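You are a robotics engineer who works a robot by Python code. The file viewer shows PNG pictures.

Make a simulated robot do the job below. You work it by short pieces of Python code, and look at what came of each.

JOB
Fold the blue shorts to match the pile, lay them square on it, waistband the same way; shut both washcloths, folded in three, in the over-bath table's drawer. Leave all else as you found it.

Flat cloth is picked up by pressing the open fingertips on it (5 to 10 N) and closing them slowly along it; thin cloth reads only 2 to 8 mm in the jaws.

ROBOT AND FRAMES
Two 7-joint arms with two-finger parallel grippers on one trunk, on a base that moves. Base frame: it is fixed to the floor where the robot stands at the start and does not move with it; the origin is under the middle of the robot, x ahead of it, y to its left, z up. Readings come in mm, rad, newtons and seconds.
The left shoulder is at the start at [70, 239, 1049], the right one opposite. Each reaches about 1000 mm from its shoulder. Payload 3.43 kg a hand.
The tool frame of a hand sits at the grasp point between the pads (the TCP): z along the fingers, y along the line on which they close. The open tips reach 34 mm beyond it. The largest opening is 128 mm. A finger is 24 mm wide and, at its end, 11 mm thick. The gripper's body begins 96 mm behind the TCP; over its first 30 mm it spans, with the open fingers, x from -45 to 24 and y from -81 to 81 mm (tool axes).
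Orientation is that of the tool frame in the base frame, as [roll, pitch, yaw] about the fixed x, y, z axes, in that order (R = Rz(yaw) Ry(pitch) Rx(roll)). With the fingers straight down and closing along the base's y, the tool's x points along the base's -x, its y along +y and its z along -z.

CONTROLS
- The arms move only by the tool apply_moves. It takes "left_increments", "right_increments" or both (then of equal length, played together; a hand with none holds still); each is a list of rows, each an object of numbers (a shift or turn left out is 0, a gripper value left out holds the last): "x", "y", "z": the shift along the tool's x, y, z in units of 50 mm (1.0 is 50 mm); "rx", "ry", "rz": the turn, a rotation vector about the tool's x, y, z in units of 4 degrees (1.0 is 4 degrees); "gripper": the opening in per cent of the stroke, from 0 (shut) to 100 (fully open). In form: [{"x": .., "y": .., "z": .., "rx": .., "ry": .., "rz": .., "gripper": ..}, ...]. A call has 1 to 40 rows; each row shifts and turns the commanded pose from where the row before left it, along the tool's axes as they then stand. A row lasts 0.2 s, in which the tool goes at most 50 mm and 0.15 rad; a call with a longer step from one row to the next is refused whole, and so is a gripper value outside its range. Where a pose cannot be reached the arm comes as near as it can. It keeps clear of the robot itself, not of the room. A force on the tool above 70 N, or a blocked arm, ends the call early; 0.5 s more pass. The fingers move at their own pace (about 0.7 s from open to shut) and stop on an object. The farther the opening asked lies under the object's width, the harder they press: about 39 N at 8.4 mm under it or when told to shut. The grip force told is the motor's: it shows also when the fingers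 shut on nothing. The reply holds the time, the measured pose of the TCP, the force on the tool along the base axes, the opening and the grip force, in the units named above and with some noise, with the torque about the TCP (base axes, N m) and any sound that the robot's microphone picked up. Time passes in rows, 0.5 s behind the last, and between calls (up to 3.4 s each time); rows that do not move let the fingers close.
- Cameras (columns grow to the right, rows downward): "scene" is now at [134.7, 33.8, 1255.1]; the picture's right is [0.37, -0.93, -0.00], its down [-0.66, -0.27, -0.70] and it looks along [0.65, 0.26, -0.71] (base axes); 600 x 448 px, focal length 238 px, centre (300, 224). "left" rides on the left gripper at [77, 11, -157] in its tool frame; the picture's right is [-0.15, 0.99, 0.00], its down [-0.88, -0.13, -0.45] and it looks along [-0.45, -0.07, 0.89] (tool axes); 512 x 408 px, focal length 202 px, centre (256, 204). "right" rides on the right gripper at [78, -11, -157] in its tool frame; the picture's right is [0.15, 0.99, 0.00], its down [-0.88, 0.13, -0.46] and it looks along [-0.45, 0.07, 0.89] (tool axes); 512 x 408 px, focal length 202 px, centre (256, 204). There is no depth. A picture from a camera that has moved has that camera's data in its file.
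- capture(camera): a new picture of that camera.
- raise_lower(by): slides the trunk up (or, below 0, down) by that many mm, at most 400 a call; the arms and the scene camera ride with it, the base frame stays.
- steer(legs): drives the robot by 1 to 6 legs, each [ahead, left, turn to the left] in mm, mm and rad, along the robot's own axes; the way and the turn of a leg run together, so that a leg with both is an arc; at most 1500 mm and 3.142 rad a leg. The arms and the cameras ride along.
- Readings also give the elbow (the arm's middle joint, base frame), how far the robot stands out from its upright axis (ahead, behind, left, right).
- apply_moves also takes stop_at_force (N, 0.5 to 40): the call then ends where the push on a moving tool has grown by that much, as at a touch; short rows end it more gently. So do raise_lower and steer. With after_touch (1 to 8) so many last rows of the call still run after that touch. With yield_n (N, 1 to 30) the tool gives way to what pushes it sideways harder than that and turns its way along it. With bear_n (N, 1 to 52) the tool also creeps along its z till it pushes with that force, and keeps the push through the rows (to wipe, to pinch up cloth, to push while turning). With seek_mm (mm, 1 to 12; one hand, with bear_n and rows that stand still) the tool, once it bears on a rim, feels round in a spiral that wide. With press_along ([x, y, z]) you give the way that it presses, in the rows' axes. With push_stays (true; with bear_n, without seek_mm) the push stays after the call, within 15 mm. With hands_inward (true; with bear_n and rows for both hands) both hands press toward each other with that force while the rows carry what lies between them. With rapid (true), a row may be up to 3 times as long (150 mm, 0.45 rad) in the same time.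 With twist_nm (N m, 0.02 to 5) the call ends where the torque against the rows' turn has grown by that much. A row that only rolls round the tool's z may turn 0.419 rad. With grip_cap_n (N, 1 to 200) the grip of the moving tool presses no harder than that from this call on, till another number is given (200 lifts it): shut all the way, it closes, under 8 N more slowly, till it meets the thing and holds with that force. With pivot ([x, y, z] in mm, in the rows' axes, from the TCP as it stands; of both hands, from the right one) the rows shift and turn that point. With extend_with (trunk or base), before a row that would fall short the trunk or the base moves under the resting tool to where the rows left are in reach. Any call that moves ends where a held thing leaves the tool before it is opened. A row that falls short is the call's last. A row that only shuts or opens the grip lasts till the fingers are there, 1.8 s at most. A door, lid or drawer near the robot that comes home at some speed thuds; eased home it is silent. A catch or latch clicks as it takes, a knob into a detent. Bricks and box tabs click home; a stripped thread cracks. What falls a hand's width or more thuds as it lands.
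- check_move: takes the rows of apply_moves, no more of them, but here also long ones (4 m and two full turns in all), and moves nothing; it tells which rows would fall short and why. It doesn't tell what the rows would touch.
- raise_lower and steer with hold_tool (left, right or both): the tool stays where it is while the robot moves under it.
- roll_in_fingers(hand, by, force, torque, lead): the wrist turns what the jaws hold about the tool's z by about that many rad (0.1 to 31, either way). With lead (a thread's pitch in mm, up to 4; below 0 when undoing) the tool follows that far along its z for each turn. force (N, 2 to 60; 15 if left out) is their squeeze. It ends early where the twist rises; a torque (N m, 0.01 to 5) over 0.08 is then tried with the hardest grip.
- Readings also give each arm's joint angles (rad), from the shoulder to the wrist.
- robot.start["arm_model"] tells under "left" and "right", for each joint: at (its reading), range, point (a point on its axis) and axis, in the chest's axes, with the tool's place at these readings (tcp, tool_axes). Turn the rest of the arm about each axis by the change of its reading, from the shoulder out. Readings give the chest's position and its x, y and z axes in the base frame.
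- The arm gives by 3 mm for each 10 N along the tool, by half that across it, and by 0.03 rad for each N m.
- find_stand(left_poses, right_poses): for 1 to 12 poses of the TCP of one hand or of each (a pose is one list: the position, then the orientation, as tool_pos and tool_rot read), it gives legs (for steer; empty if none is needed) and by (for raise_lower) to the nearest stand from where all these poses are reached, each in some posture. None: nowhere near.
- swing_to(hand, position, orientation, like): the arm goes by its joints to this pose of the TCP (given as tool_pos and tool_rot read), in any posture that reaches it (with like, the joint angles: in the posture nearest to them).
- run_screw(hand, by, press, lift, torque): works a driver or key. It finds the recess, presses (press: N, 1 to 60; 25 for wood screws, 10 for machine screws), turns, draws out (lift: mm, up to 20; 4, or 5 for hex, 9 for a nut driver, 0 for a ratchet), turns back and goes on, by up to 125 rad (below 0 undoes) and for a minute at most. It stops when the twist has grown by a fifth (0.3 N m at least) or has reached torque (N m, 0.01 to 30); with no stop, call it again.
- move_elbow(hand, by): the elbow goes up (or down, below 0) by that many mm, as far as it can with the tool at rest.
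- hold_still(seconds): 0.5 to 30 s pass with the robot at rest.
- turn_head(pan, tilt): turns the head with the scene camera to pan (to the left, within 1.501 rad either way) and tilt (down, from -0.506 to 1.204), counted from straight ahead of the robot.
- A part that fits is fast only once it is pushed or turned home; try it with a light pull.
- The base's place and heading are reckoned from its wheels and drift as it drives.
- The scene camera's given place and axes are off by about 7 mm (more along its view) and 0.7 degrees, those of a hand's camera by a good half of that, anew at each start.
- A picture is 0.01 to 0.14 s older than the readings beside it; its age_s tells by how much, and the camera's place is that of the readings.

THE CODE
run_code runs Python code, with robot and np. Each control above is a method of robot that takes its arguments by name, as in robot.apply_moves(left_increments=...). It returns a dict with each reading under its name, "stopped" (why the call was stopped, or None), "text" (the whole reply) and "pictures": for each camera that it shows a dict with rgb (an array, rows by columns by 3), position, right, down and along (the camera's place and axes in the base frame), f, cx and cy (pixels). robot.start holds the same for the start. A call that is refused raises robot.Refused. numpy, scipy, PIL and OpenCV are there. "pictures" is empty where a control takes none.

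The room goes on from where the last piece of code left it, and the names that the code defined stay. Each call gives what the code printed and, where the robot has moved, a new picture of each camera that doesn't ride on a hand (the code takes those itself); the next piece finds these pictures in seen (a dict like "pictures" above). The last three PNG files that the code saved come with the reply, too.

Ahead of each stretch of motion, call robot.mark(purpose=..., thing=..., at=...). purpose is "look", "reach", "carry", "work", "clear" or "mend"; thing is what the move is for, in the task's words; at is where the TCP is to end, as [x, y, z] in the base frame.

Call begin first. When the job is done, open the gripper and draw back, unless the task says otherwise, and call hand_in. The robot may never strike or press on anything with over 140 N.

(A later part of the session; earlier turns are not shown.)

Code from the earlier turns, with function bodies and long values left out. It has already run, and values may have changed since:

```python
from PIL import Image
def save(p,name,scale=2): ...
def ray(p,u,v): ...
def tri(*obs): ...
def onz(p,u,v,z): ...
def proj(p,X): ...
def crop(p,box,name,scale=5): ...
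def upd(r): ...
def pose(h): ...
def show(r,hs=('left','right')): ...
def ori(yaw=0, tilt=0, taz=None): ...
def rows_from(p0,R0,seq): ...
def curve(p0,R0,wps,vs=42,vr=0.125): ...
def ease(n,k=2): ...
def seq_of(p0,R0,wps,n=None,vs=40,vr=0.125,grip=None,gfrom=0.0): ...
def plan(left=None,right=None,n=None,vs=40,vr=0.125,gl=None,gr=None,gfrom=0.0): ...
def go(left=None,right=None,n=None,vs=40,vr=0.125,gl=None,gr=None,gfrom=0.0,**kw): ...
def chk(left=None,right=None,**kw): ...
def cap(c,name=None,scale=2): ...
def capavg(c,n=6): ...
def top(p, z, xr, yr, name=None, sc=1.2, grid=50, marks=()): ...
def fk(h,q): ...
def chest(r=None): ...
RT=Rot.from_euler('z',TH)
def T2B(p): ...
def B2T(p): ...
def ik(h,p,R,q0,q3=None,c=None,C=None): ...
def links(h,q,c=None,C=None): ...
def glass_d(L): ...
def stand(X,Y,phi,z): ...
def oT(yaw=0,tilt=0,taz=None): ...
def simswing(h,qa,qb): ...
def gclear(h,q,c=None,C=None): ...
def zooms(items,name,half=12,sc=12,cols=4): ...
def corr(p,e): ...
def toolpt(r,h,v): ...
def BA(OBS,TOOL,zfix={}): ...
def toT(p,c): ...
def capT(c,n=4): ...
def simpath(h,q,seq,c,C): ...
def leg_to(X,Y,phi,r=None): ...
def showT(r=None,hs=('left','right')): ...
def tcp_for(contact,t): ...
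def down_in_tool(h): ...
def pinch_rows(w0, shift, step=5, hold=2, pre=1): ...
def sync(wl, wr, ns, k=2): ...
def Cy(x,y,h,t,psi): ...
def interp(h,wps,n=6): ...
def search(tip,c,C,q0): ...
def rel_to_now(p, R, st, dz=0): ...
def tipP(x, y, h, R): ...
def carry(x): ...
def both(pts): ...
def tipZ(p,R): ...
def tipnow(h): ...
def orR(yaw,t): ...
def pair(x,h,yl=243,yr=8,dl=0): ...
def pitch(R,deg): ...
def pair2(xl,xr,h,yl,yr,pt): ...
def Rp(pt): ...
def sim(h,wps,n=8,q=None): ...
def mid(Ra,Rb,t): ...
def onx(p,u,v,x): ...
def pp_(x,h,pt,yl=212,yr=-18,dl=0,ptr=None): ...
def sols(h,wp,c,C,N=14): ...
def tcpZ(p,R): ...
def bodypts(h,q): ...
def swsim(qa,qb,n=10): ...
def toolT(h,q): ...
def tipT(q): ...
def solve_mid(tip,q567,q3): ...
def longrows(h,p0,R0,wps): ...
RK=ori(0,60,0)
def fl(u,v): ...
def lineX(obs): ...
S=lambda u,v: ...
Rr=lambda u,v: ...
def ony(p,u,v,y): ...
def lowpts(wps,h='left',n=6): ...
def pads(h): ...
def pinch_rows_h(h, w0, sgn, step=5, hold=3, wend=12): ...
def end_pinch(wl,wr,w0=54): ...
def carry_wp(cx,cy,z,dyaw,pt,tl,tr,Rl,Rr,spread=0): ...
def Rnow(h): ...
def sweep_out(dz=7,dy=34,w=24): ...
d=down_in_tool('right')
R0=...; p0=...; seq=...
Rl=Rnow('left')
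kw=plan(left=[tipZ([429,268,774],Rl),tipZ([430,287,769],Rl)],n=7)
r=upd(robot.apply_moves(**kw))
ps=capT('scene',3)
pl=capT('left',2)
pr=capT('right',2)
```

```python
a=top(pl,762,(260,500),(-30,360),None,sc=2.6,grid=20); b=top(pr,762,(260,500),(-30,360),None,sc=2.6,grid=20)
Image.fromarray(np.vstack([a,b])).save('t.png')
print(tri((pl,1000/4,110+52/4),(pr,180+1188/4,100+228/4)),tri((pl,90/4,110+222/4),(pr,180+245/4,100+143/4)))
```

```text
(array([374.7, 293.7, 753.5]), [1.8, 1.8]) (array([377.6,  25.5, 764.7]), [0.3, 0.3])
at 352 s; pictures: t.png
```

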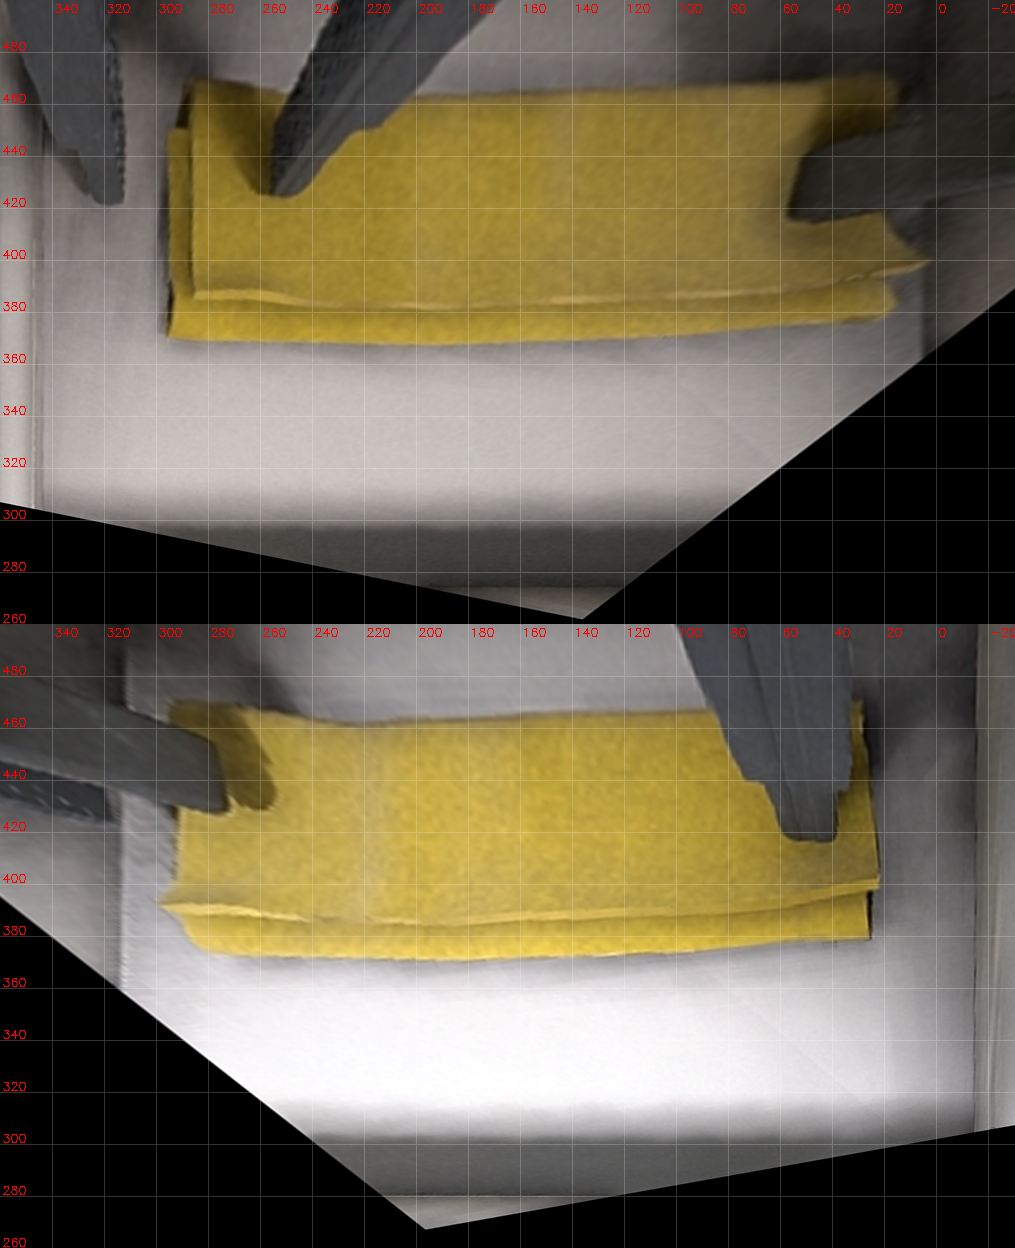

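```python
RPl=ori(-0.5,9,-90.5); RPr=ori(-0.5,6,89.5)
tl=tipnow('left'); tr=tipnow('right'); Rl=Rnow('left'); Rr_=Rnow('right')
Lw=[tipZ(tl+[-2,0,25],Rl),tipZ([428,280,880],mid(Rl,RPl,0.2)),tipZ([540,250,925],mid(Rl,RPl,0.7)),tipZ([670,218,925],RPl),tipP(695,214,40,RPl)]
Rw=[tipZ(tr+[-2,0,25],Rr_),tipZ([428,46,880],mid(Rr_,RPr,0.2)),tipZ([540,20,930],mid(Rr_,RPr,0.7)),tipZ([668,-4,935],RPr),tipP(692,-8,45,RPr)]
sim('left',Lw,n=2)
kw=sync(Lw,Rw,[2,3,4,4,3])
for h,w_ in (('left',54),('right',52)):
    for row in kw[h+'_increments'][5:]: row['gripper']=w_/1.28
t=robot.check_move(**kw)['text']; print(t)
if 'every row' in t:
    robot.mark(purpose='reach',thing='pink washcloth (both ends)',at=[float(v) for v in Lw[-1][0]])
    r=upd(robot.apply_moves(**kw)); showT(); print(tipnow('left'),tipnow('right'))
    ps=capT('scene',3); pl=capT('left',3); pr=capT('right',3)
    a=top(pl,872,(620,770),(150,290),None,sc=5,grid=10,marks=pads('left')); b=top(pr,872,(620,770),(-90,50),None,sc=5,grid=10,marks=pads('right'))
    Image.fromarray(np.hstack([a,b])).save('t.png'); save(ps,'s.png',2); save(pr,'r.png',2)
```

```text
0 [ 0.55  1.04 -1.39  1.98  0.77 -0.92  0.79] e 0.2 margin 0.54 3 elb [ 160.  528. 1203.] wr [ 383.  330. 1044.] glass 238
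1 [ 0.56  1.06 -1.38  2.01  0.78 -0.94  0.79] e 0.2 margin 0.5 3 elb [ 158.  532. 1209.] wr [ 382.  330. 1057.] glass 239
2 [ 0.61  1.1  -1.36  2.11  0.84 -1.03  0.81] e 0.0 margin 0.4 3 elb [ 159.  541. 1228.] wr [ 387.  326. 1100.] glass 237
3 [ 0.67  1.13 -1.34  2.2   0.91 -1.12  0.83] e 0.0 margin 0.31 3 elb [ 161.  548. 1245.] wr [ 391.  322. 1144.] glass 236
4 [ 0.79  1.   -1.31  2.11  1.05 -1.25  0.81] e 0.0 margin 0.4 3 elb [ 216.  534. 1233.] wr [ 459.  307. 1168.] glass 202
5 [ 0.89  0.88 -1.29  1.98  1.16 -1.36  0.78] e 0.0 margin 0.53 3 elb [ 273.  513. 1229.] wr [ 526.  292. 1191.] glass 172
6 [ 0.96  0.73 -1.29  1.78  1.21 -1.4   0.71] e 0.1 margin 0.61 5 elb [ 330.  480. 1222.] wr [ 598.  276. 1192.] glass 152
7 [ 1.03  0.58 -1.29  1.54  1.25 -1.43  0.62] e 0.1 margin 0.58 5 elb [ 384.  438. 1222.] wr [ 670.  260. 1192.] glass 146
8 [ 1.03  0.55 -1.29  1.47  1.25 -1.41  0.59] e 0.0 margin 0.6 5 elb [ 393.  428. 1218.] wr [ 683.  258. 1180.] glass 148
9 [ 1.02  0.52 -1.3   1.4   1.24 -1.39  0.56] e 0.0 margin 0.61 5 elb [ 401.  416. 1214.] wr [ 695.  256. 1169.] glass 152
every row is in reach
t 355.9 stopped None
left [695.3 218.  935.3] z [ 0.   -0.15 -0.99] y [ 0.01  0.99 -0.15] F [0.9 1.1 0.5] w 53.8 g 0.1 elb [ 398.  418. 1215.] q [ 1.02  0.52 -1.3   1.43  1.23 -1.4   0.58]
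right [692.9 -11.1 939.8] z [-0.    0.1  -0.99] y [0.01 0.99 0.1 ] F [-0.3 -0.3  1.4] w 51.6 g 0.0 elb [ 670. -328. 1350.] q [ 1.47  0.36 -2.07  1.65 -1.74  0.94 -1.51]
base [119.8 -96.7] 14.8 chest z 1408.0 head [-0.099, 0.723] glass 152
[695.3 212.8 901.7] [692.8  -7.5 906. ]
at 356 s; pictures: scene, t.png, s.png, r.png
```

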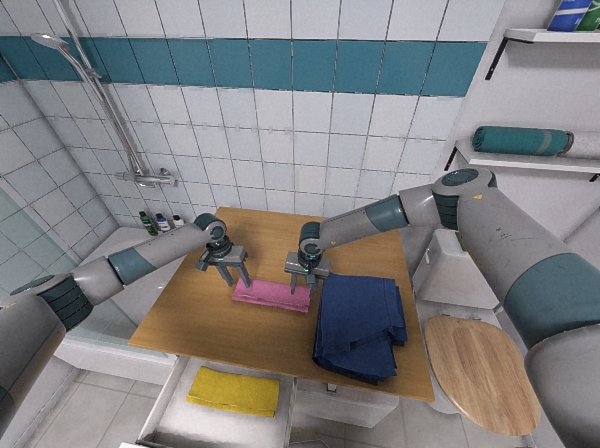

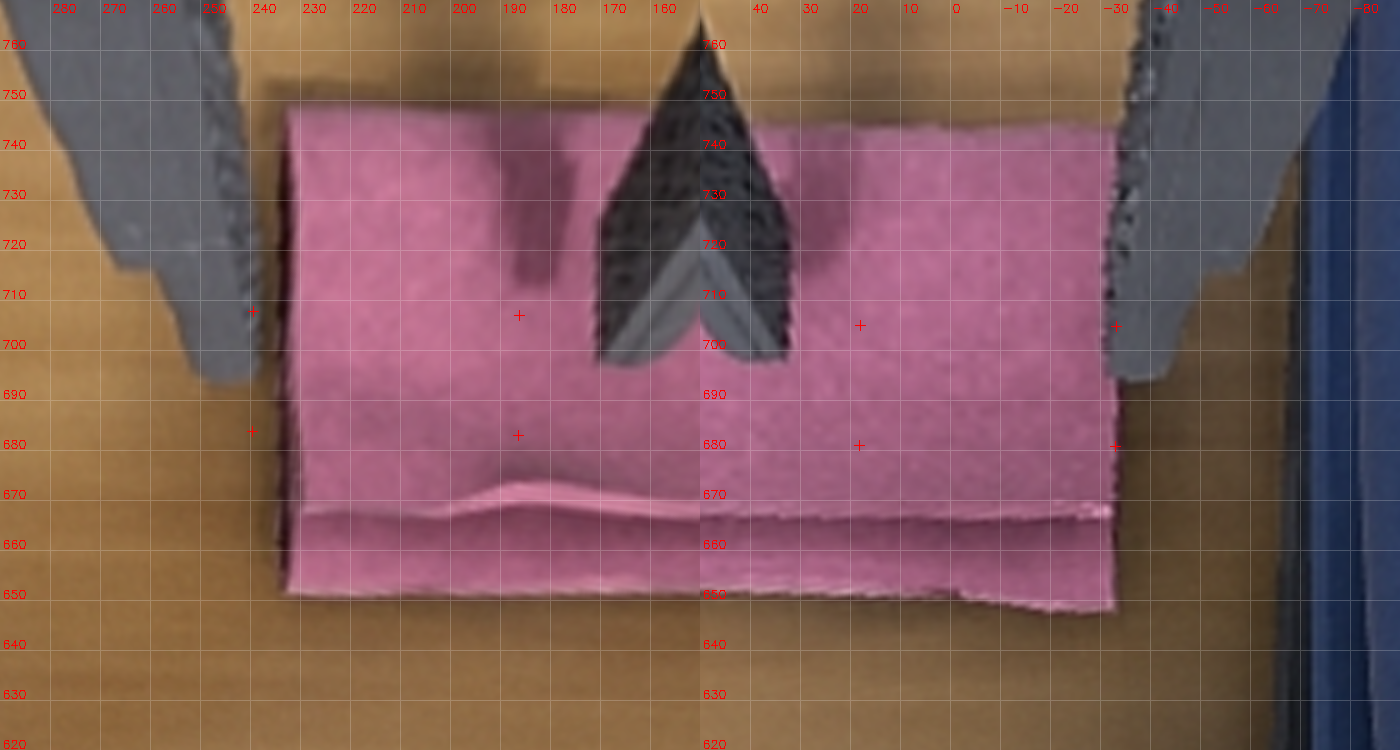

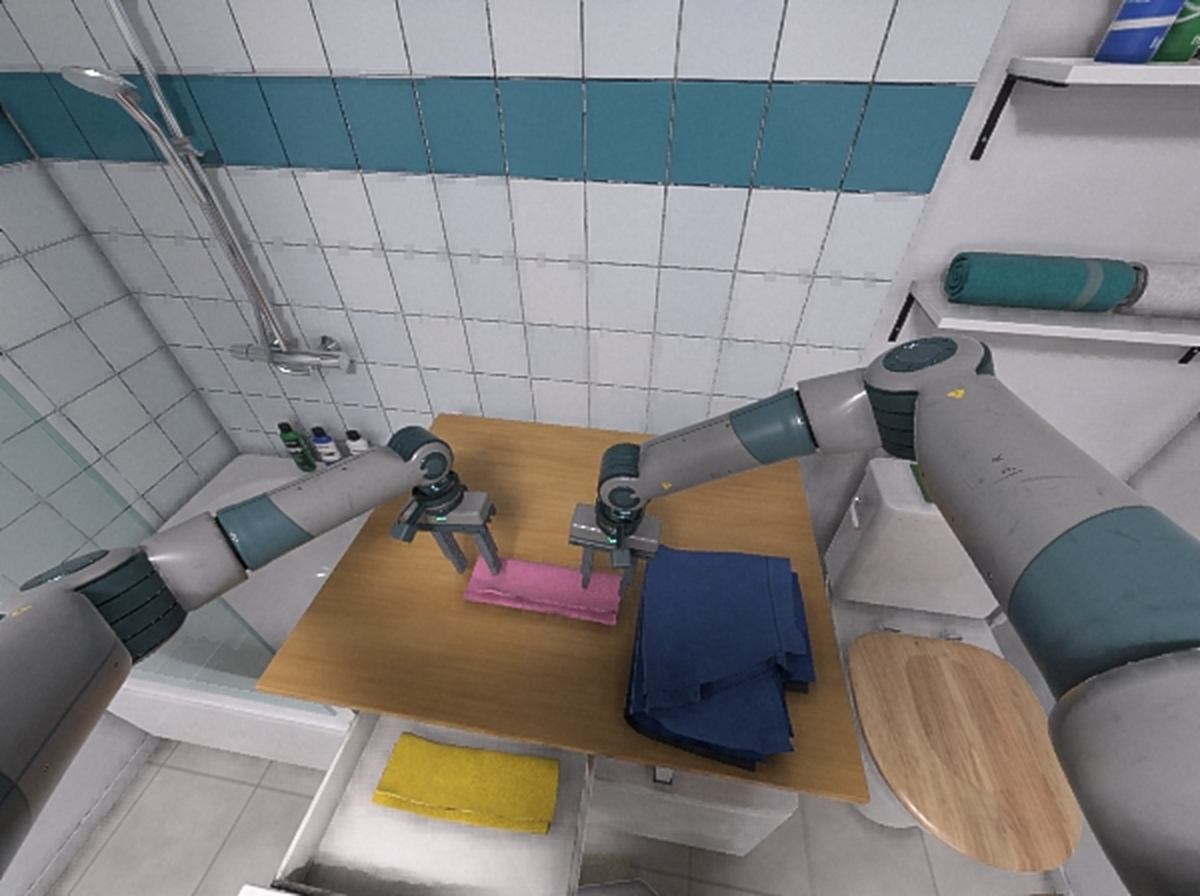

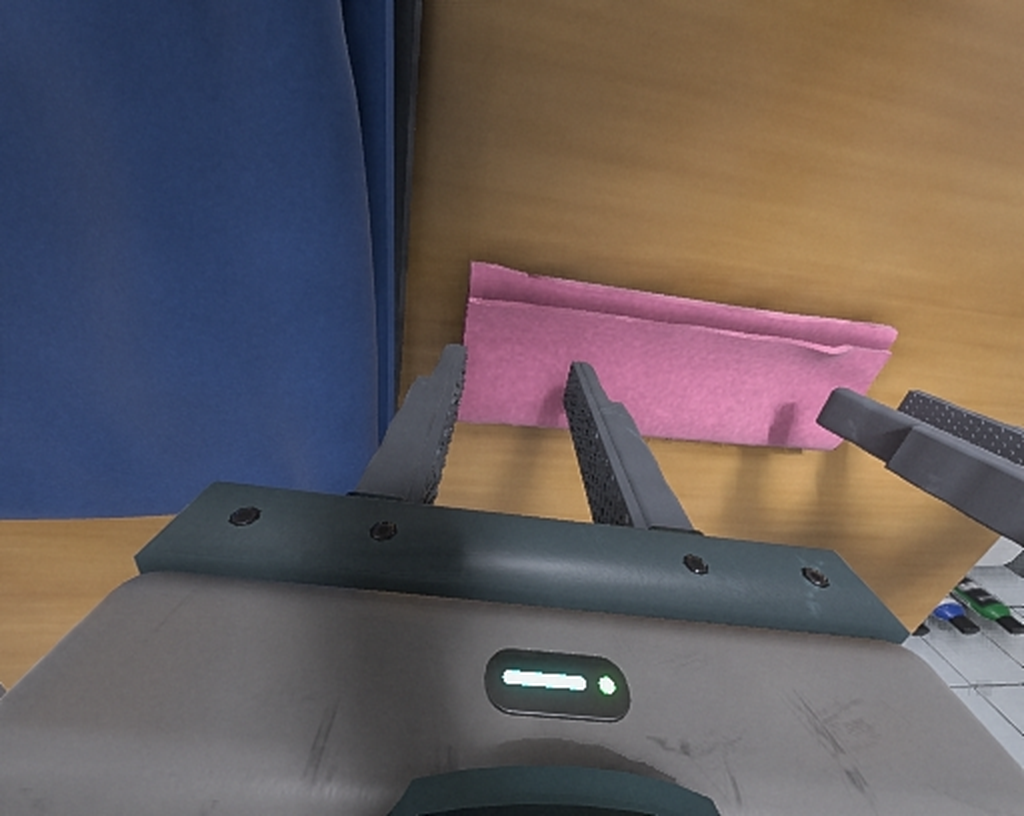

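```python
RPr=ori(-0.5,7.5,89.5)
robot.mark(purpose='work',thing='pink washcloth: pinch both ends',at=[float(v) for v in tipP(697,192,5,RPl)[0]])
r=end_pinch(tipP(697,213,9,RPl),tipP(695,-12.5,9,RPr))
if max(tipnow('left')[2],tipnow('right')[2])<867.5:
    r=upd(robot.apply_moves(left_increments=pinch_rows_h('left',53.9,-1),right_increments=pinch_rows_h('right',53.9,1),bear_n=8)); showT(); print(tipnow('left'),tipnow('right'))
ps=capT('scene',3); pl=capT('left',2); pr=capT('right',2); crop(pl,(130,110,330,240),'l.png',6); crop(pr,(190,110,390,240),'r.png',6); crop(ps,(210,240,340,330),'s.png',8)
```

```text
t 358.4 stopped None
left [697.2 216.8 899.4] z [-0.   -0.15 -0.99] y [ 0.01  0.99 -0.15] F [-0.7  1.6  7.2] w 53.5 g 0.1 elb [ 399.  405. 1199.] q [ 0.98  0.49 -1.31  1.35  1.21 -1.35  0.54]
right [694.8 -16.4 900.7] z [ 0.    0.13 -0.99] y [0.01 0.99 0.13] F [ 0.7 -1.4  3.9] w 51.6 g 0.0 elb [ 665. -329. 1324.] q [ 1.4   0.36 -2.09  1.6  -1.78  0.87 -1.53]
base [119.8 -96.7] 14.8 chest z 1408.2 head [-0.099, 0.723] glass 162
[697.2 211.6 865.8] [694.8 -12.  867. ]
t 361.4 stopped None
left [698.3 196.2 903.5] z [ 0.   -0.16 -0.99] y [ 0.01  0.99 -0.16] F [2.7 2.  8.3] w 10.8 g 35.5 elb [ 404.  397. 1196.] q [ 0.98  0.47 -1.31  1.36  1.2  -1.35  0.56]
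right [695.    4.1 903.1] z [ 0.    0.13 -0.99] y [0.01 0.99 0.13] F [-0.3 -3.2  9. ] w 10.3 g 36.1 elb [ 665. -311. 1322.] q [ 1.4   0.31 -2.08  1.56 -1.77  0.89 -1.52]
base [119.8 -96.7] 14.8 chest z 1408.1 head [-0.099, 0.723] glass 168
[698.3 190.8 869.9] [695.2   8.4 869.4]
at 361 s; pictures: scene, l.png, r.png, s.png
```

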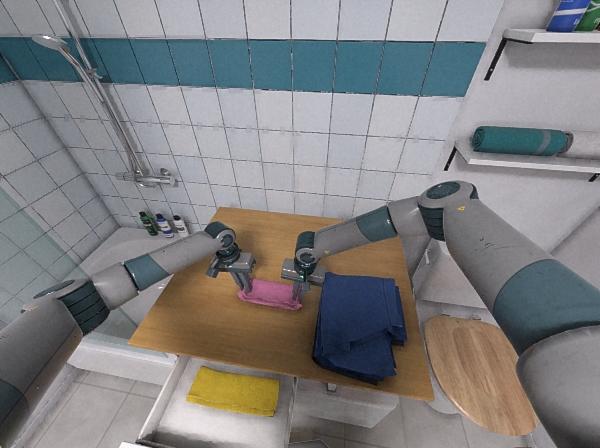

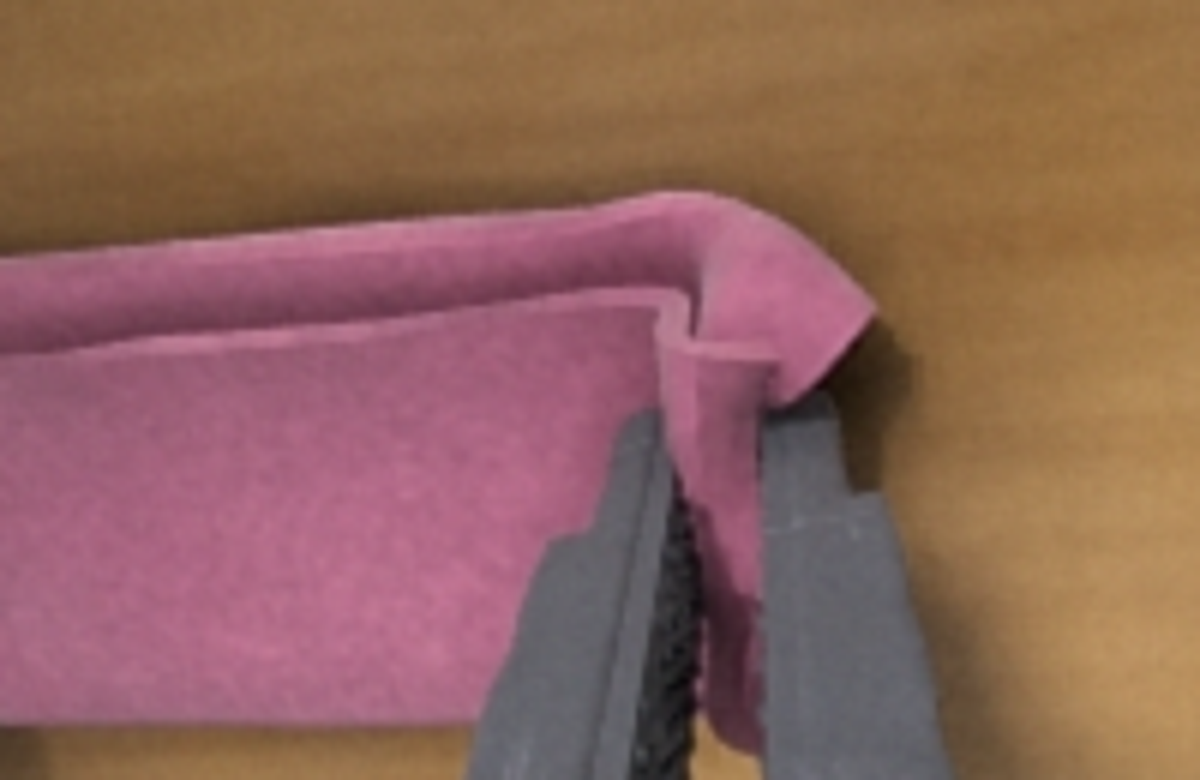

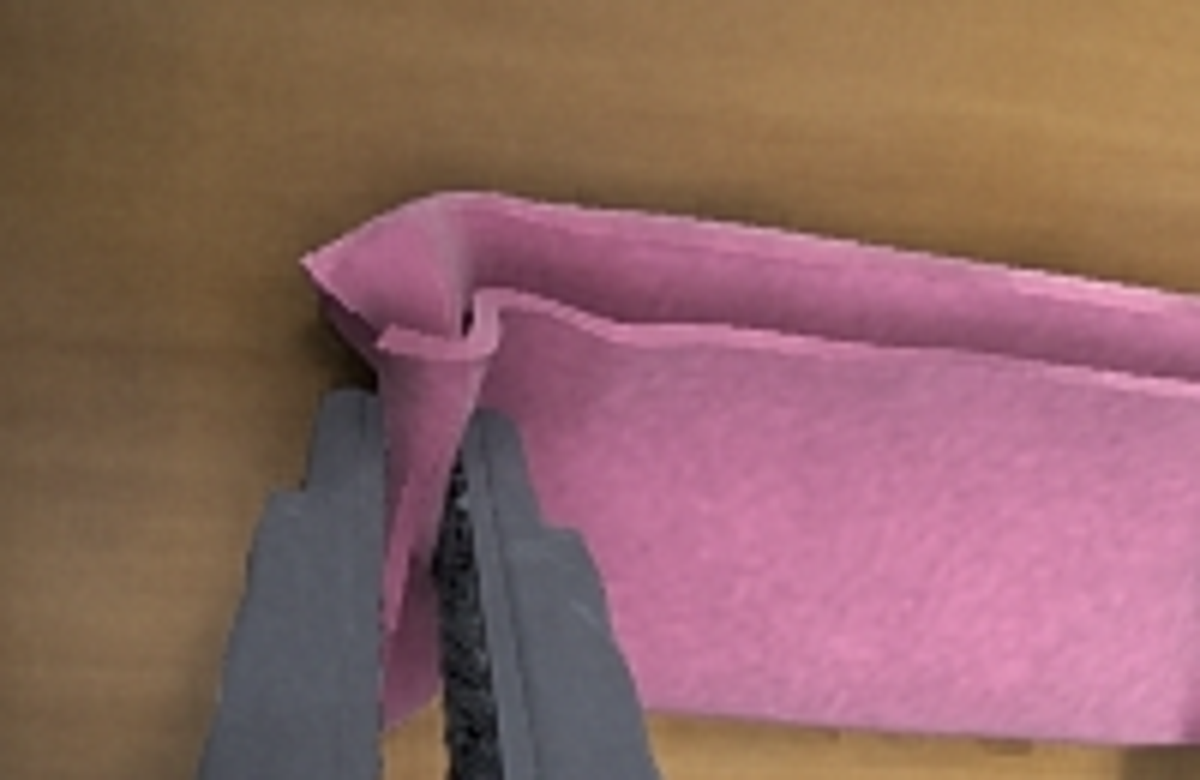

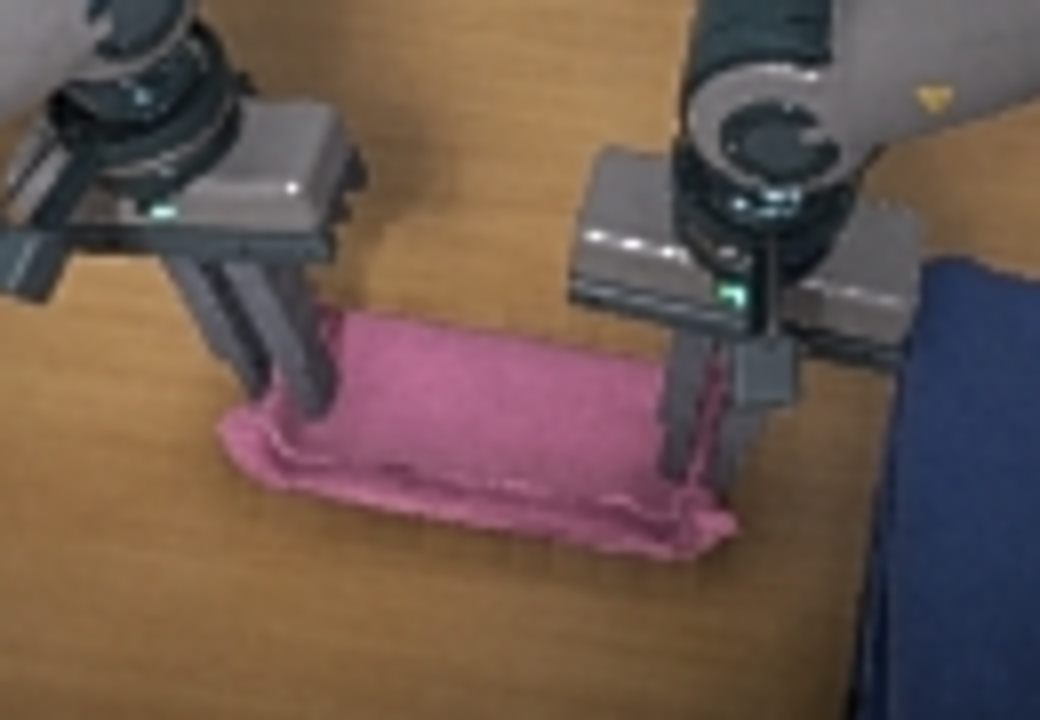

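```python
tl=tipnow('left'); tr=tipnow('right'); c0=(tl+tr)/2; print(c0)
A2=(tl,tr,RPl,RPr)
W=[carry_wp(c0[0]-6,c0[1]+3,900,0,0,*A2),carry_wp(560,135,918,0.4,0,*A2,2),carry_wp(400,160,903,0.9,0,*A2,2),carry_wp(338,163,850,0.9,0,*A2,2),carry_wp(326,163,785,0.9,0,*A2,2)]
Lw=[w[0] for w in W]; Rw=[w[1] for w in W]
sim('left',Lw,n=2)
kw=sync(Lw,Rw,[3,5,5,4,3]); t=robot.check_move(**kw)['text']; print(t)
if 'every row' in t:
    robot.mark(purpose='carry',thing="pink washcloth into the drawer",at=[float(v) for v in carry_wp(323,163,757,0.9,0,*A2)[0][0]])
    r=upd(robot.apply_moves(**kw)); showT(); print(tipnow('left'),tipnow('right'))
    ps=capT('scene',3); pl=capT('left',2); pr=capT('right',2); save(pl,'l.png',2); save(pr,'r.png',2); crop(ps,(130,330,330,448),'s.png',6)
```

```text
[696.75  99.6  869.65]
0 [ 1.    0.48 -1.3   1.39  1.21 -1.38  0.58] e 0.2 margin 0.63 5 elb [ 405.  401. 1202.] wr [ 695.  235. 1152.] glass 164
1 [ 1.01  0.5  -1.29  1.43  1.22 -1.4   0.6 ] e 0.0 margin 0.61 5 elb [ 404.  407. 1209.] wr [ 693.  236. 1167.] glass 160
2 [ 0.96  0.65 -1.29  1.68  1.21 -1.41  0.7 ] e 0.1 margin 0.6 5 elb [ 356.  452. 1210.] wr [ 627.  253. 1176.] glass 156
3 [ 0.91  0.79 -1.29  1.89  1.19 -1.41  0.78] e 0.1 margin 0.6 5 elb [ 306.  489. 1217.] wr [ 561.  269. 1185.] glass 168
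4 [ 0.82  0.93 -1.31  2.1   1.12 -1.36  0.86] e 0.1 margin 0.42 3 elb [ 244.  519. 1224.] wr [ 480.  282. 1177.] glass 201
5 [ 0.71  1.08 -1.33  2.27  1.03 -1.29  0.91] e 0.1 margin 0.25 3 elb [ 181.  542. 1242.] wr [ 400.  294. 1170.] glass 244
6 [ 0.64  1.12 -1.37  2.28  0.94 -1.22  0.92] e 0.2 margin 0.24 3 elb [ 159.  544. 1239.] wr [ 369.  296. 1143.] glass 265
7 [ 0.56  1.14 -1.4   2.27  0.85 -1.15  0.93] e 0.2 margin 0.24 3 elb [ 139.  544. 1236.] wr [ 338.  297. 1117.] glass 287
8 [ 0.51  1.11 -1.42  2.2   0.8  -1.1   0.92] e 0.0 margin 0.31 3 elb [ 137.  537. 1222.] wr [ 332.  297. 1084.] glass 291
9 [ 0.48  1.08 -1.44  2.13  0.75 -1.04  0.91] e 0.0 margin 0.39 3 elb [ 136.  530. 1208.] wr [ 326.  297. 1052.] glass 296
every row is in reach
t 366.3 stopped None
left [323.7 258.8 814.9] z [-0.   -0.16 -0.99] y [-0.01  0.99 -0.15] F [0.6 0.  0. ] w 10.8 g 34.8 elb [ 135.  528. 1203.] q [ 0.47  1.08 -1.44  2.13  0.73 -1.05  0.93]
right [325.2  66.2 815.7] z [-0.01  0.13 -0.99] y [-0.01  0.99  0.13] F [-0.3  0.1  0.5] w 9.8 g 34.6 elb [ 572. -165. 1173.] q [ 1.03 -0.08 -2.23  1.9  -2.43  1.19 -0.56]
base [119.8 -96.7] 14.8 chest z 1408.1 head [-0.099, 0.723] glass 301
[323.7 253.6 781.3] [325.   70.7 782. ]
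at 366 s; pictures: scene, l.png, r.png, s.png
```

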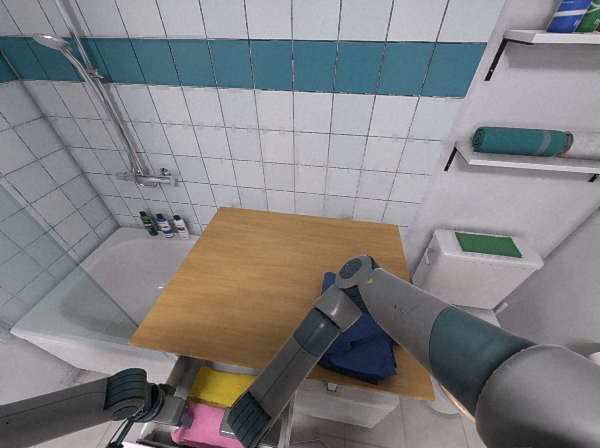

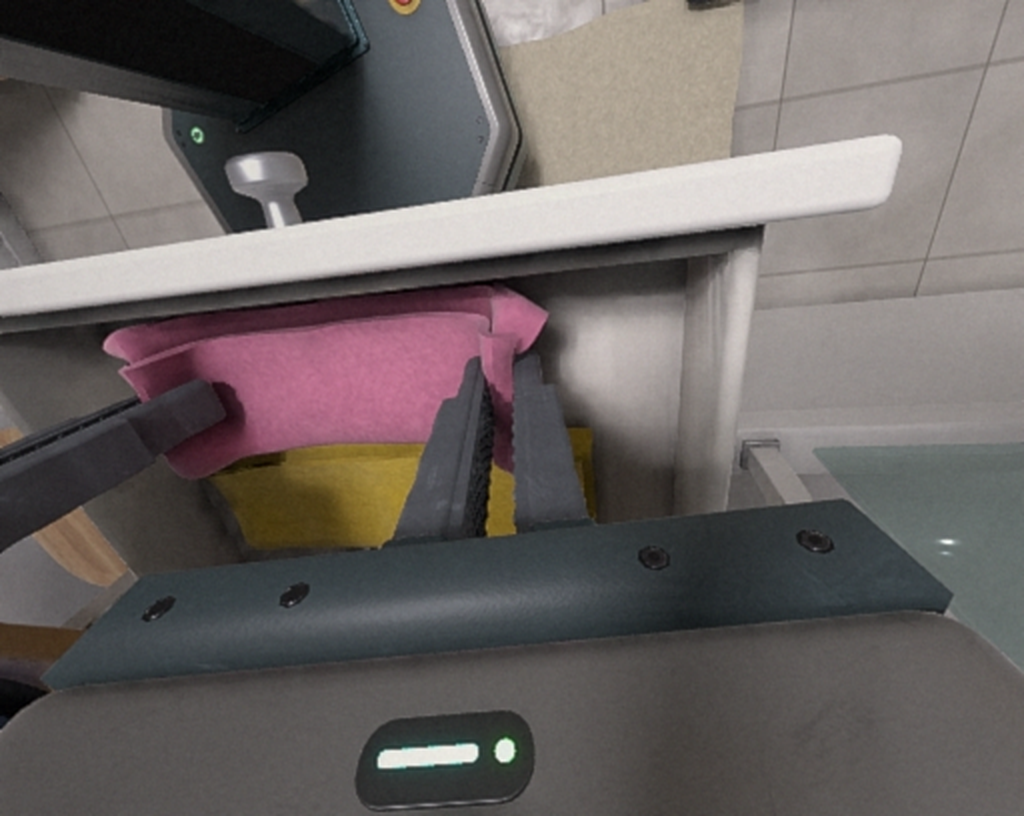

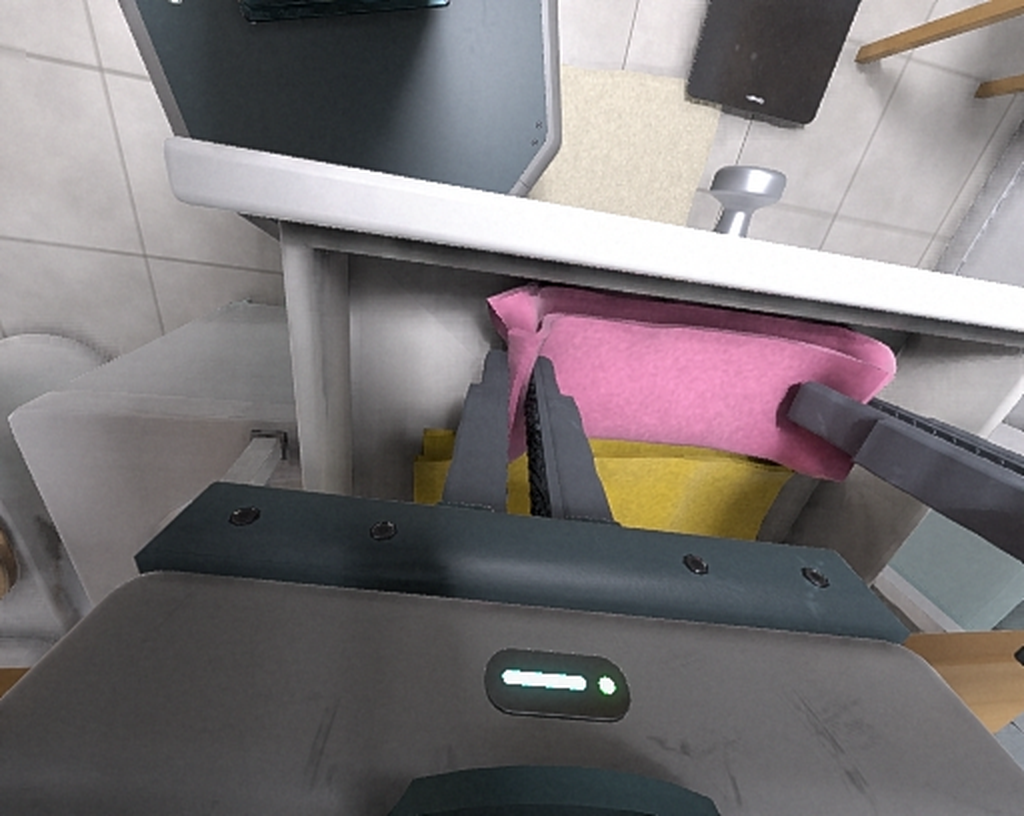

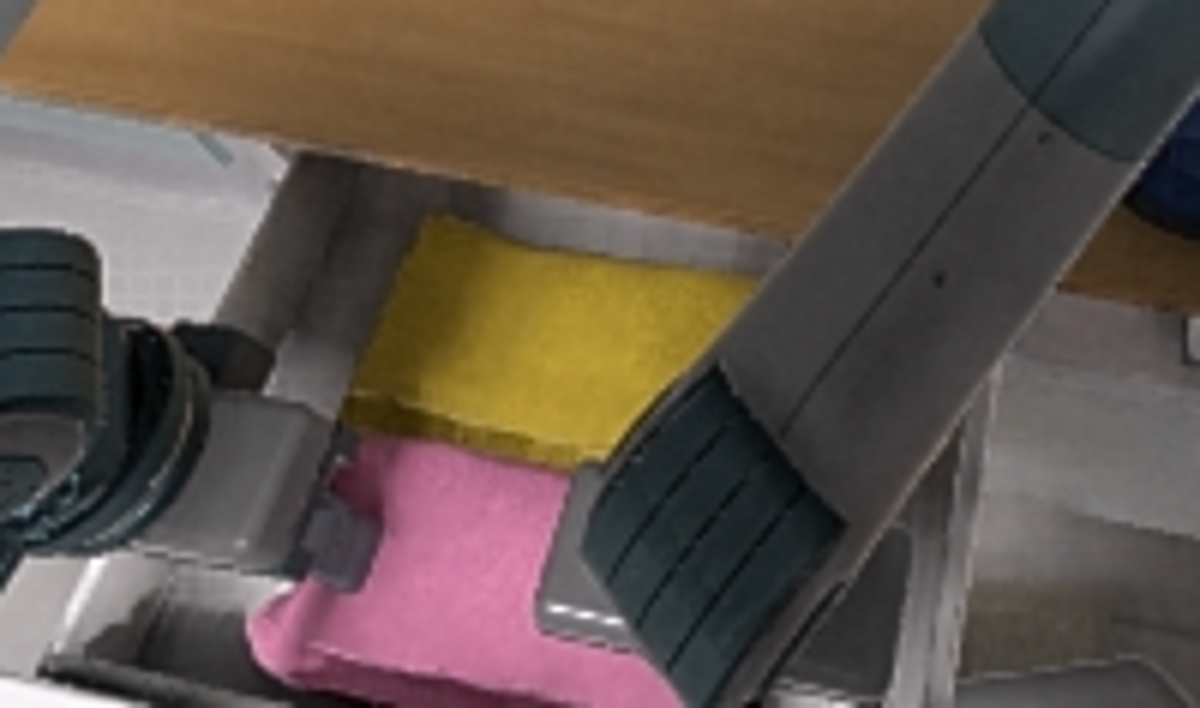

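```python
w=carry_wp(323.5,162.5,755,0.9,0,*A2,2)
r=go(left=[w[0]],right=[w[1]],n=6,stop_at_force=3.5); showT(); tl=tipnow('left'); tr=tipnow('right'); print(tl,tr)
if max(tl[2],tr[2])<764:
    Rl=Rnow('left'); Rr_=Rnow('right')
    Lw=[tipZ([tl[0],tl[1]+14,763],Rl),tipZ([tl[0],287,768],Rl)]; Rw=[tipZ([tr[0],tr[1]-14,763],Rr_),tipZ([tr[0],38,768],Rr_)]
    kw=sync(Lw,Rw,[3,4])
    for h in ('left','right'):
        for i,row in enumerate(kw[h+'_increments']): row['gripper']=float(min(50,17+7*i)/1.28)
    robot.mark(purpose='work',thing='pink washcloth: let go and smooth its ends',at=[float(v) for v in Lw[-1][0]])
    r=upd(robot.apply_moves(**kw)); showT(); print(tipnow('left'),tipnow('right'))
ps=capT('scene',3); pl=capT('left',2); pr=capT('right',2); crop(pl,(0,110,380,280),'l.png',4); crop(pr,(140,110,512,280),'r.png',4); crop(ps,(130,330,330,448),'s.png',6)
```

```text
t 368.3 stopped stopped in row 6 (right hand): the force on the tool changed by as much as was asked; the commanded pose now lies on the row's line, as far along as the tool got
left [323.6 260.2 792.2] z [-0.   -0.16 -0.99] y [-0.01  0.99 -0.15] F [1.2 1.  0.5] w 10.8 g 34.7 elb [ 135.  522. 1193.] q [ 0.44  1.05 -1.44  2.07  0.72 -1.01  0.92]
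right [323.6  65.5 793. ] z [ 0.    0.13 -0.99] y [-0.01  0.99  0.13] F [-0.4  0.   1.8] w 9.8 g 35.1 elb [ 562. -165. 1159.] q [ 1.   -0.09 -2.25  1.85 -2.46  1.17 -0.58]
base [119.8 -96.7] 14.8 chest z 1407.8 head [-0.099, 0.723] glass 301
[323.5 254.9 758.6] [323.6  69.8 759.3]
t 370.6 stopped None
left [323.8 292.  801.6] z [ 0.   -0.16 -0.99] y [-0.01  0.99 -0.16] F [ 1.2  1.  -0.8] w 49.7 g 0.1 elb [ 126.  536. 1216.] q [ 0.46  1.12 -1.44  2.06  0.79 -0.96  0.83]
right [324.   34.6 801.2] z [ 0.    0.12 -0.99] y [-0.01  0.99  0.12] F [-0.5  0.2  0.8] w 49.9 g 0.1 elb [ 572. -186. 1161.] q [ 1.   -0.03 -2.27  1.94 -2.5   1.2  -0.55]
base [119.8 -96.7] 14.8 chest z 1408.0 head [-0.099, 0.723] glass 281
[323.9 286.7 768. ] [324.1  38.8 767.5]
at 371 s; pictures: scene, l.png, r.png, s.png
```

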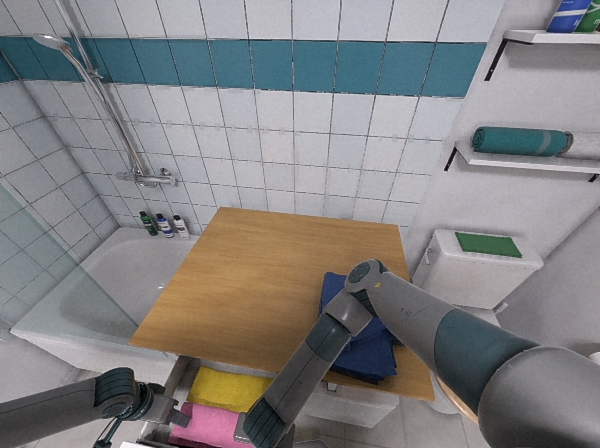

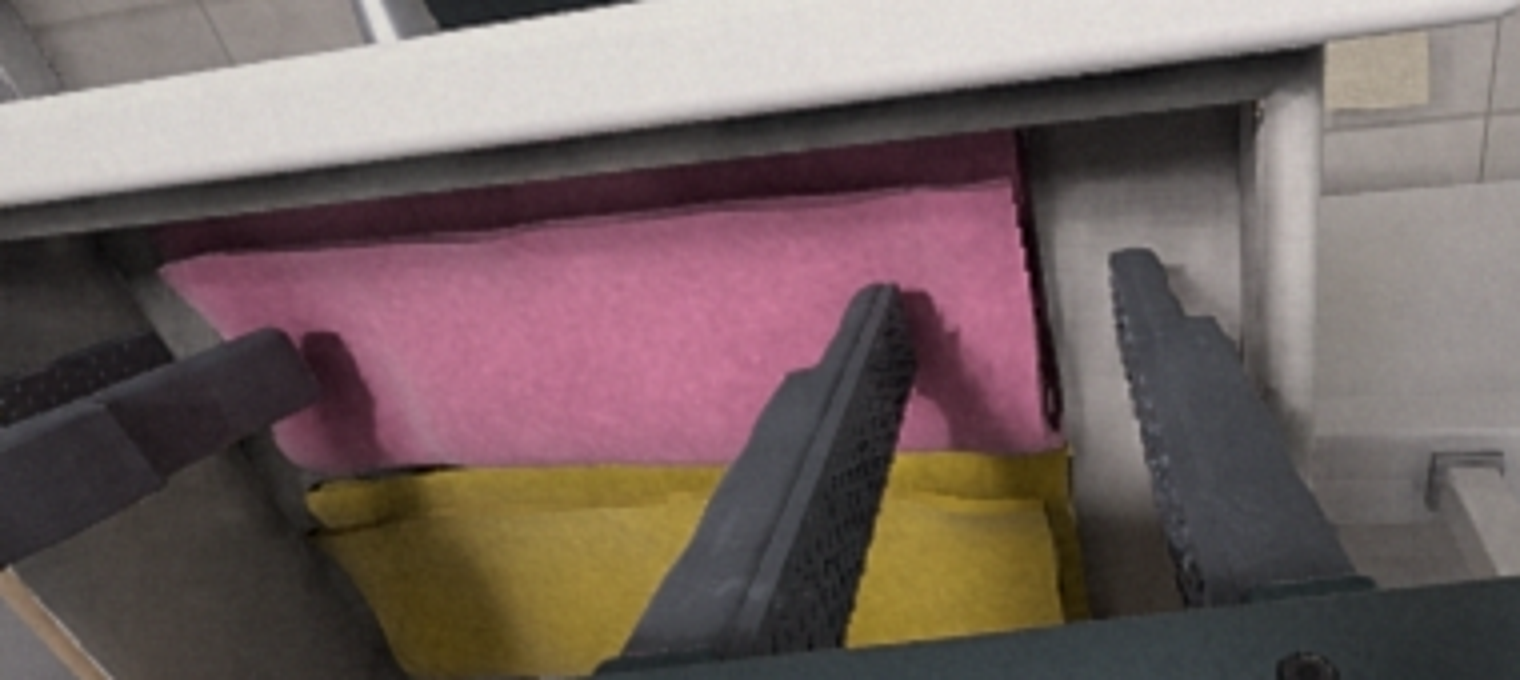

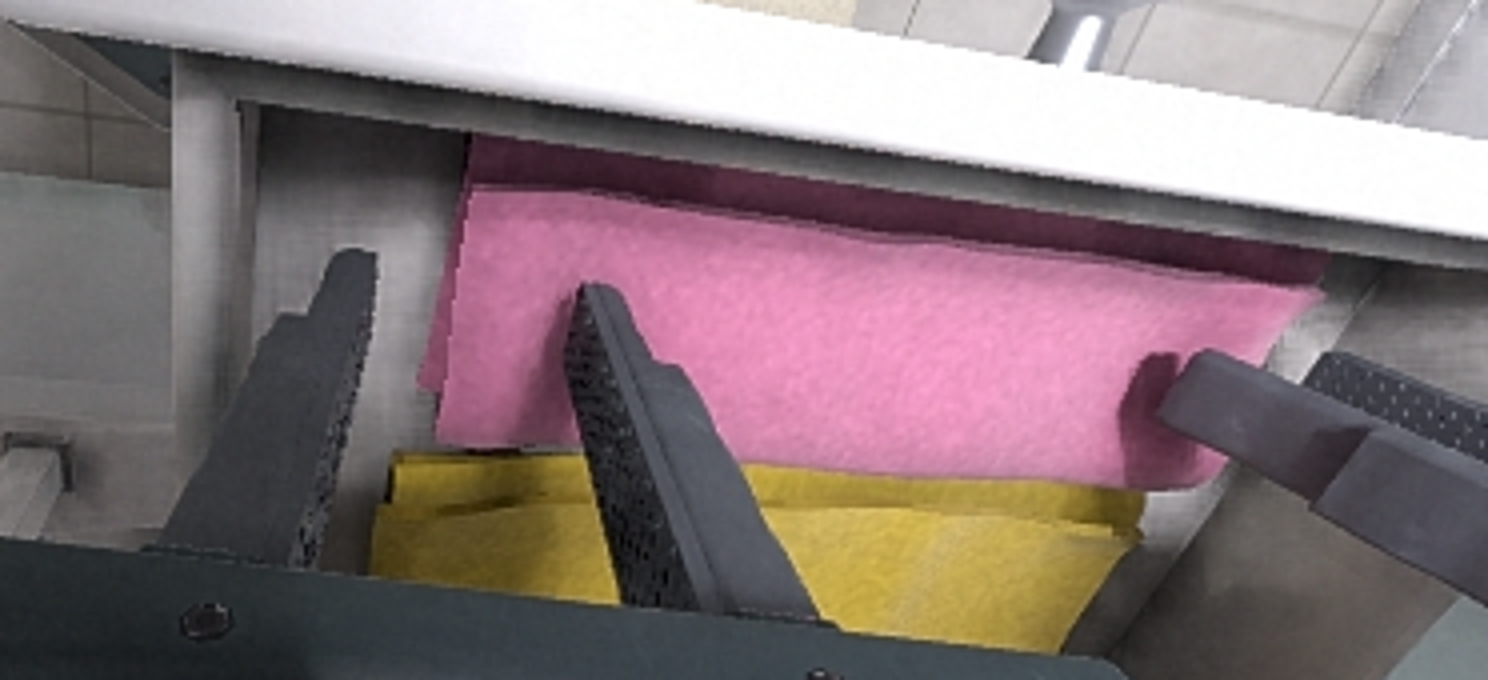

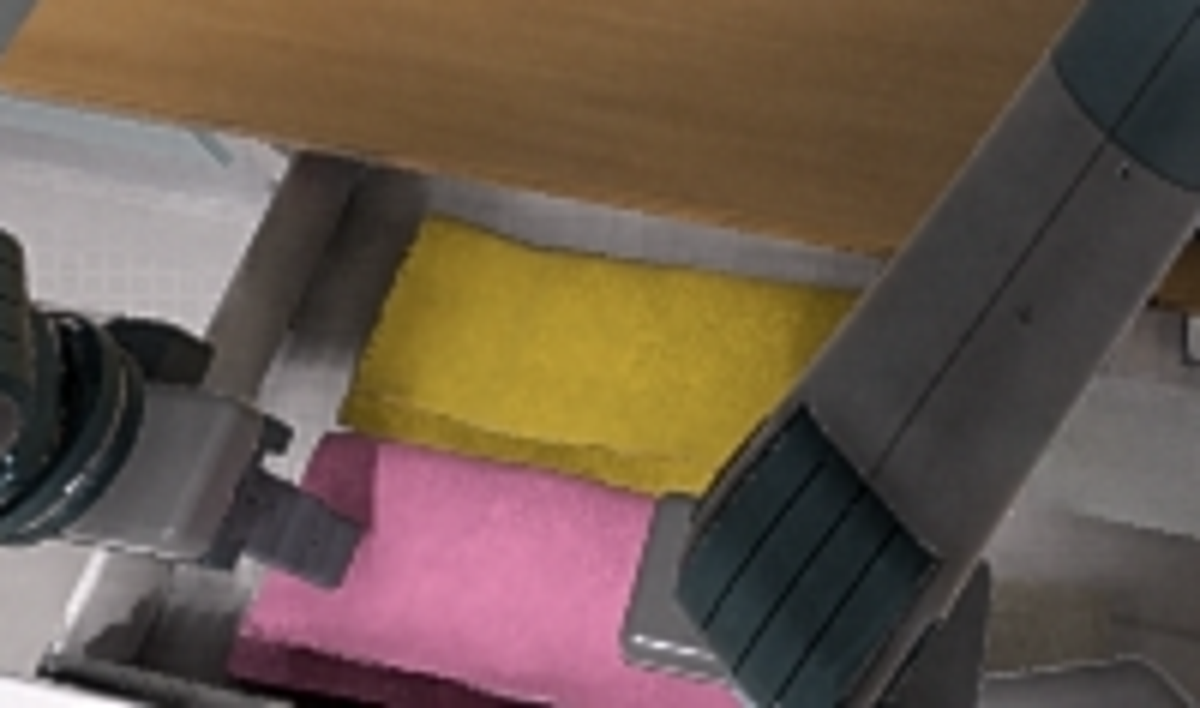

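```python
tl=tipnow('left'); tr=tipnow('right'); Rl=Rnow('left'); Rr_=Rnow('right')
Lw=[tipZ(tl+[0,0,30],Rl),tipZ([305,270,868],mid(Rl,RK,0.25)),tipZ([215,210,868],mid(Rl,RK,0.75)),tipZ([188,168,815],RK),tipZ([200,163,795],RK)]
Rw=[tipZ(tr+[0,0,30],Rr_),tipZ([335,30,870],Rr_),tipZ([360,0,935],Rr_),tipZ([372,-15,955],Rr_),tipZ([374,-17,958],Rr_)]
sim('left',Lw,n=2)
kw=sync(Lw,Rw,[2,3,5,3,2])
more=longrows('left',*Lw[-1],[tipZ([234,162.6,775.6],RK),tipZ([360,162.4,775.4],RK),tipZ([484,162.1,775.3],RK)])
t=robot.check_move(**kw)['text']; print(t); print(robot.check_move(left_increments=kw['left_increments']+more,right_increments=kw['right_increments']+[{},{},{}])['text'])
if 'every row' in t:
    robot.mark(purpose='reach',thing="over-bath table's drawer (knob)",at=[float(v) for v in tipZ([234,162.6,775.6],RK)[0]])
    r=upd(robot.apply_moves(**kw)); showT(); print(tipnow('left'),tipnow('right'))
    ps=capT('scene',3); pl=capT('left',3); pr=capT('right',3); save(pr,'r.png',2); crop(ps,(130,330,330,448),'s.png',6)
    Image.fromarray(pl['rgb'][::-1,::-1]).resize((1024,816),Image.LANCZOS).save('l.png')
```

```text
0 [ 0.48  1.13 -1.43  2.09  0.81 -0.98  0.83] e 0.3 margin 0.42 3 elb [ 125.  541. 1223.] wr [ 323.  329. 1050.] glass 279
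1 [ 0.49  1.15 -1.42  2.13  0.82 -1.01  0.84] e 0.3 margin 0.38 3 elb [ 123.  544. 1231.] wr [ 323.  329. 1065.] glass 279
2 [ 0.42  1.23 -1.41  2.29  0.59 -0.98  0.99] e 0.0 margin 0.22 3 elb [  94.  553. 1253.] wr [ 279.  316. 1098.] glass 320
3 [ 0.33  1.3  -1.39  2.43  0.34 -0.97  1.15] e 0.0 margin 0.08 3 elb [  69.  558. 1274.] wr [ 235.  302. 1127.] glass 337
4 [-0.01  1.29 -1.44  2.47 -0.44 -0.99  1.5 ] e 0.2 margin 0.05 3 elb [  22.  542. 1257.] wr [ 126.  261. 1100.] glass 397
5 [-0.28  1.18 -1.49  2.34 -1.1  -1.11  1.77] e 0.1 margin 0.18 3 elb [ -25.  512. 1223.] wr [  24.  220. 1059.] glass 456
6 [-0.34  1.06 -1.51  2.16 -1.33 -1.17  1.89] e 0.0 margin 0.35 3 elb [ -44.  480. 1184.] wr [ -12.  194. 1006.] glass 483
7 [-0.37  0.94 -1.52  1.95 -1.53 -1.25  2.01] e 0.0 margin 0.56 3 elb [ -58.  443. 1147.] wr [-46. 168. 950.] glass 510
8 [-0.36  0.92 -1.51  1.93 -1.52 -1.23  2.01] e 0.2 margin 0.58 3 elb [ -55.  438. 1140.] wr [-40. 166. 940.] glass 507
9 [-0.35  0.9  -1.51  1.9  -1.51 -1.22  2.02] e 0.2 margin 0.61 3 elb [ -52.  433. 1133.] wr [-34. 163. 930.] glass 504
every row is in reach
every row is in reach
t 374.4 stopped None
left [170.7 162.5 811.4] z [ 0.87  0.01 -0.5 ] y [-0.    1.    0.01] F [ 3.   2.  -0.3] w 49.7 g 0.0 elb [ -50.  430. 1132.] q [-0.34  0.89 -1.52  1.9  -1.51 -1.24  2.02]
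right [373.8 -22.2 991. ] z [ 0.    0.12 -0.99] y [-0.01  0.99  0.12] F [-0.2  0.1  0.4] w 49.9 g 0.1 elb [ 651. -232. 1295.] q [ 1.34  0.13 -2.07  2.42 -2.24  1.36 -0.48]
base [119.8 -96.7] 14.8 chest z 1408.8 head [-0.099, 0.723] glass 507
[200.1 162.7 794.5] [373.8 -18.  957.3]
at 374 s; pictures: scene, r.png, s.png, l.png
```

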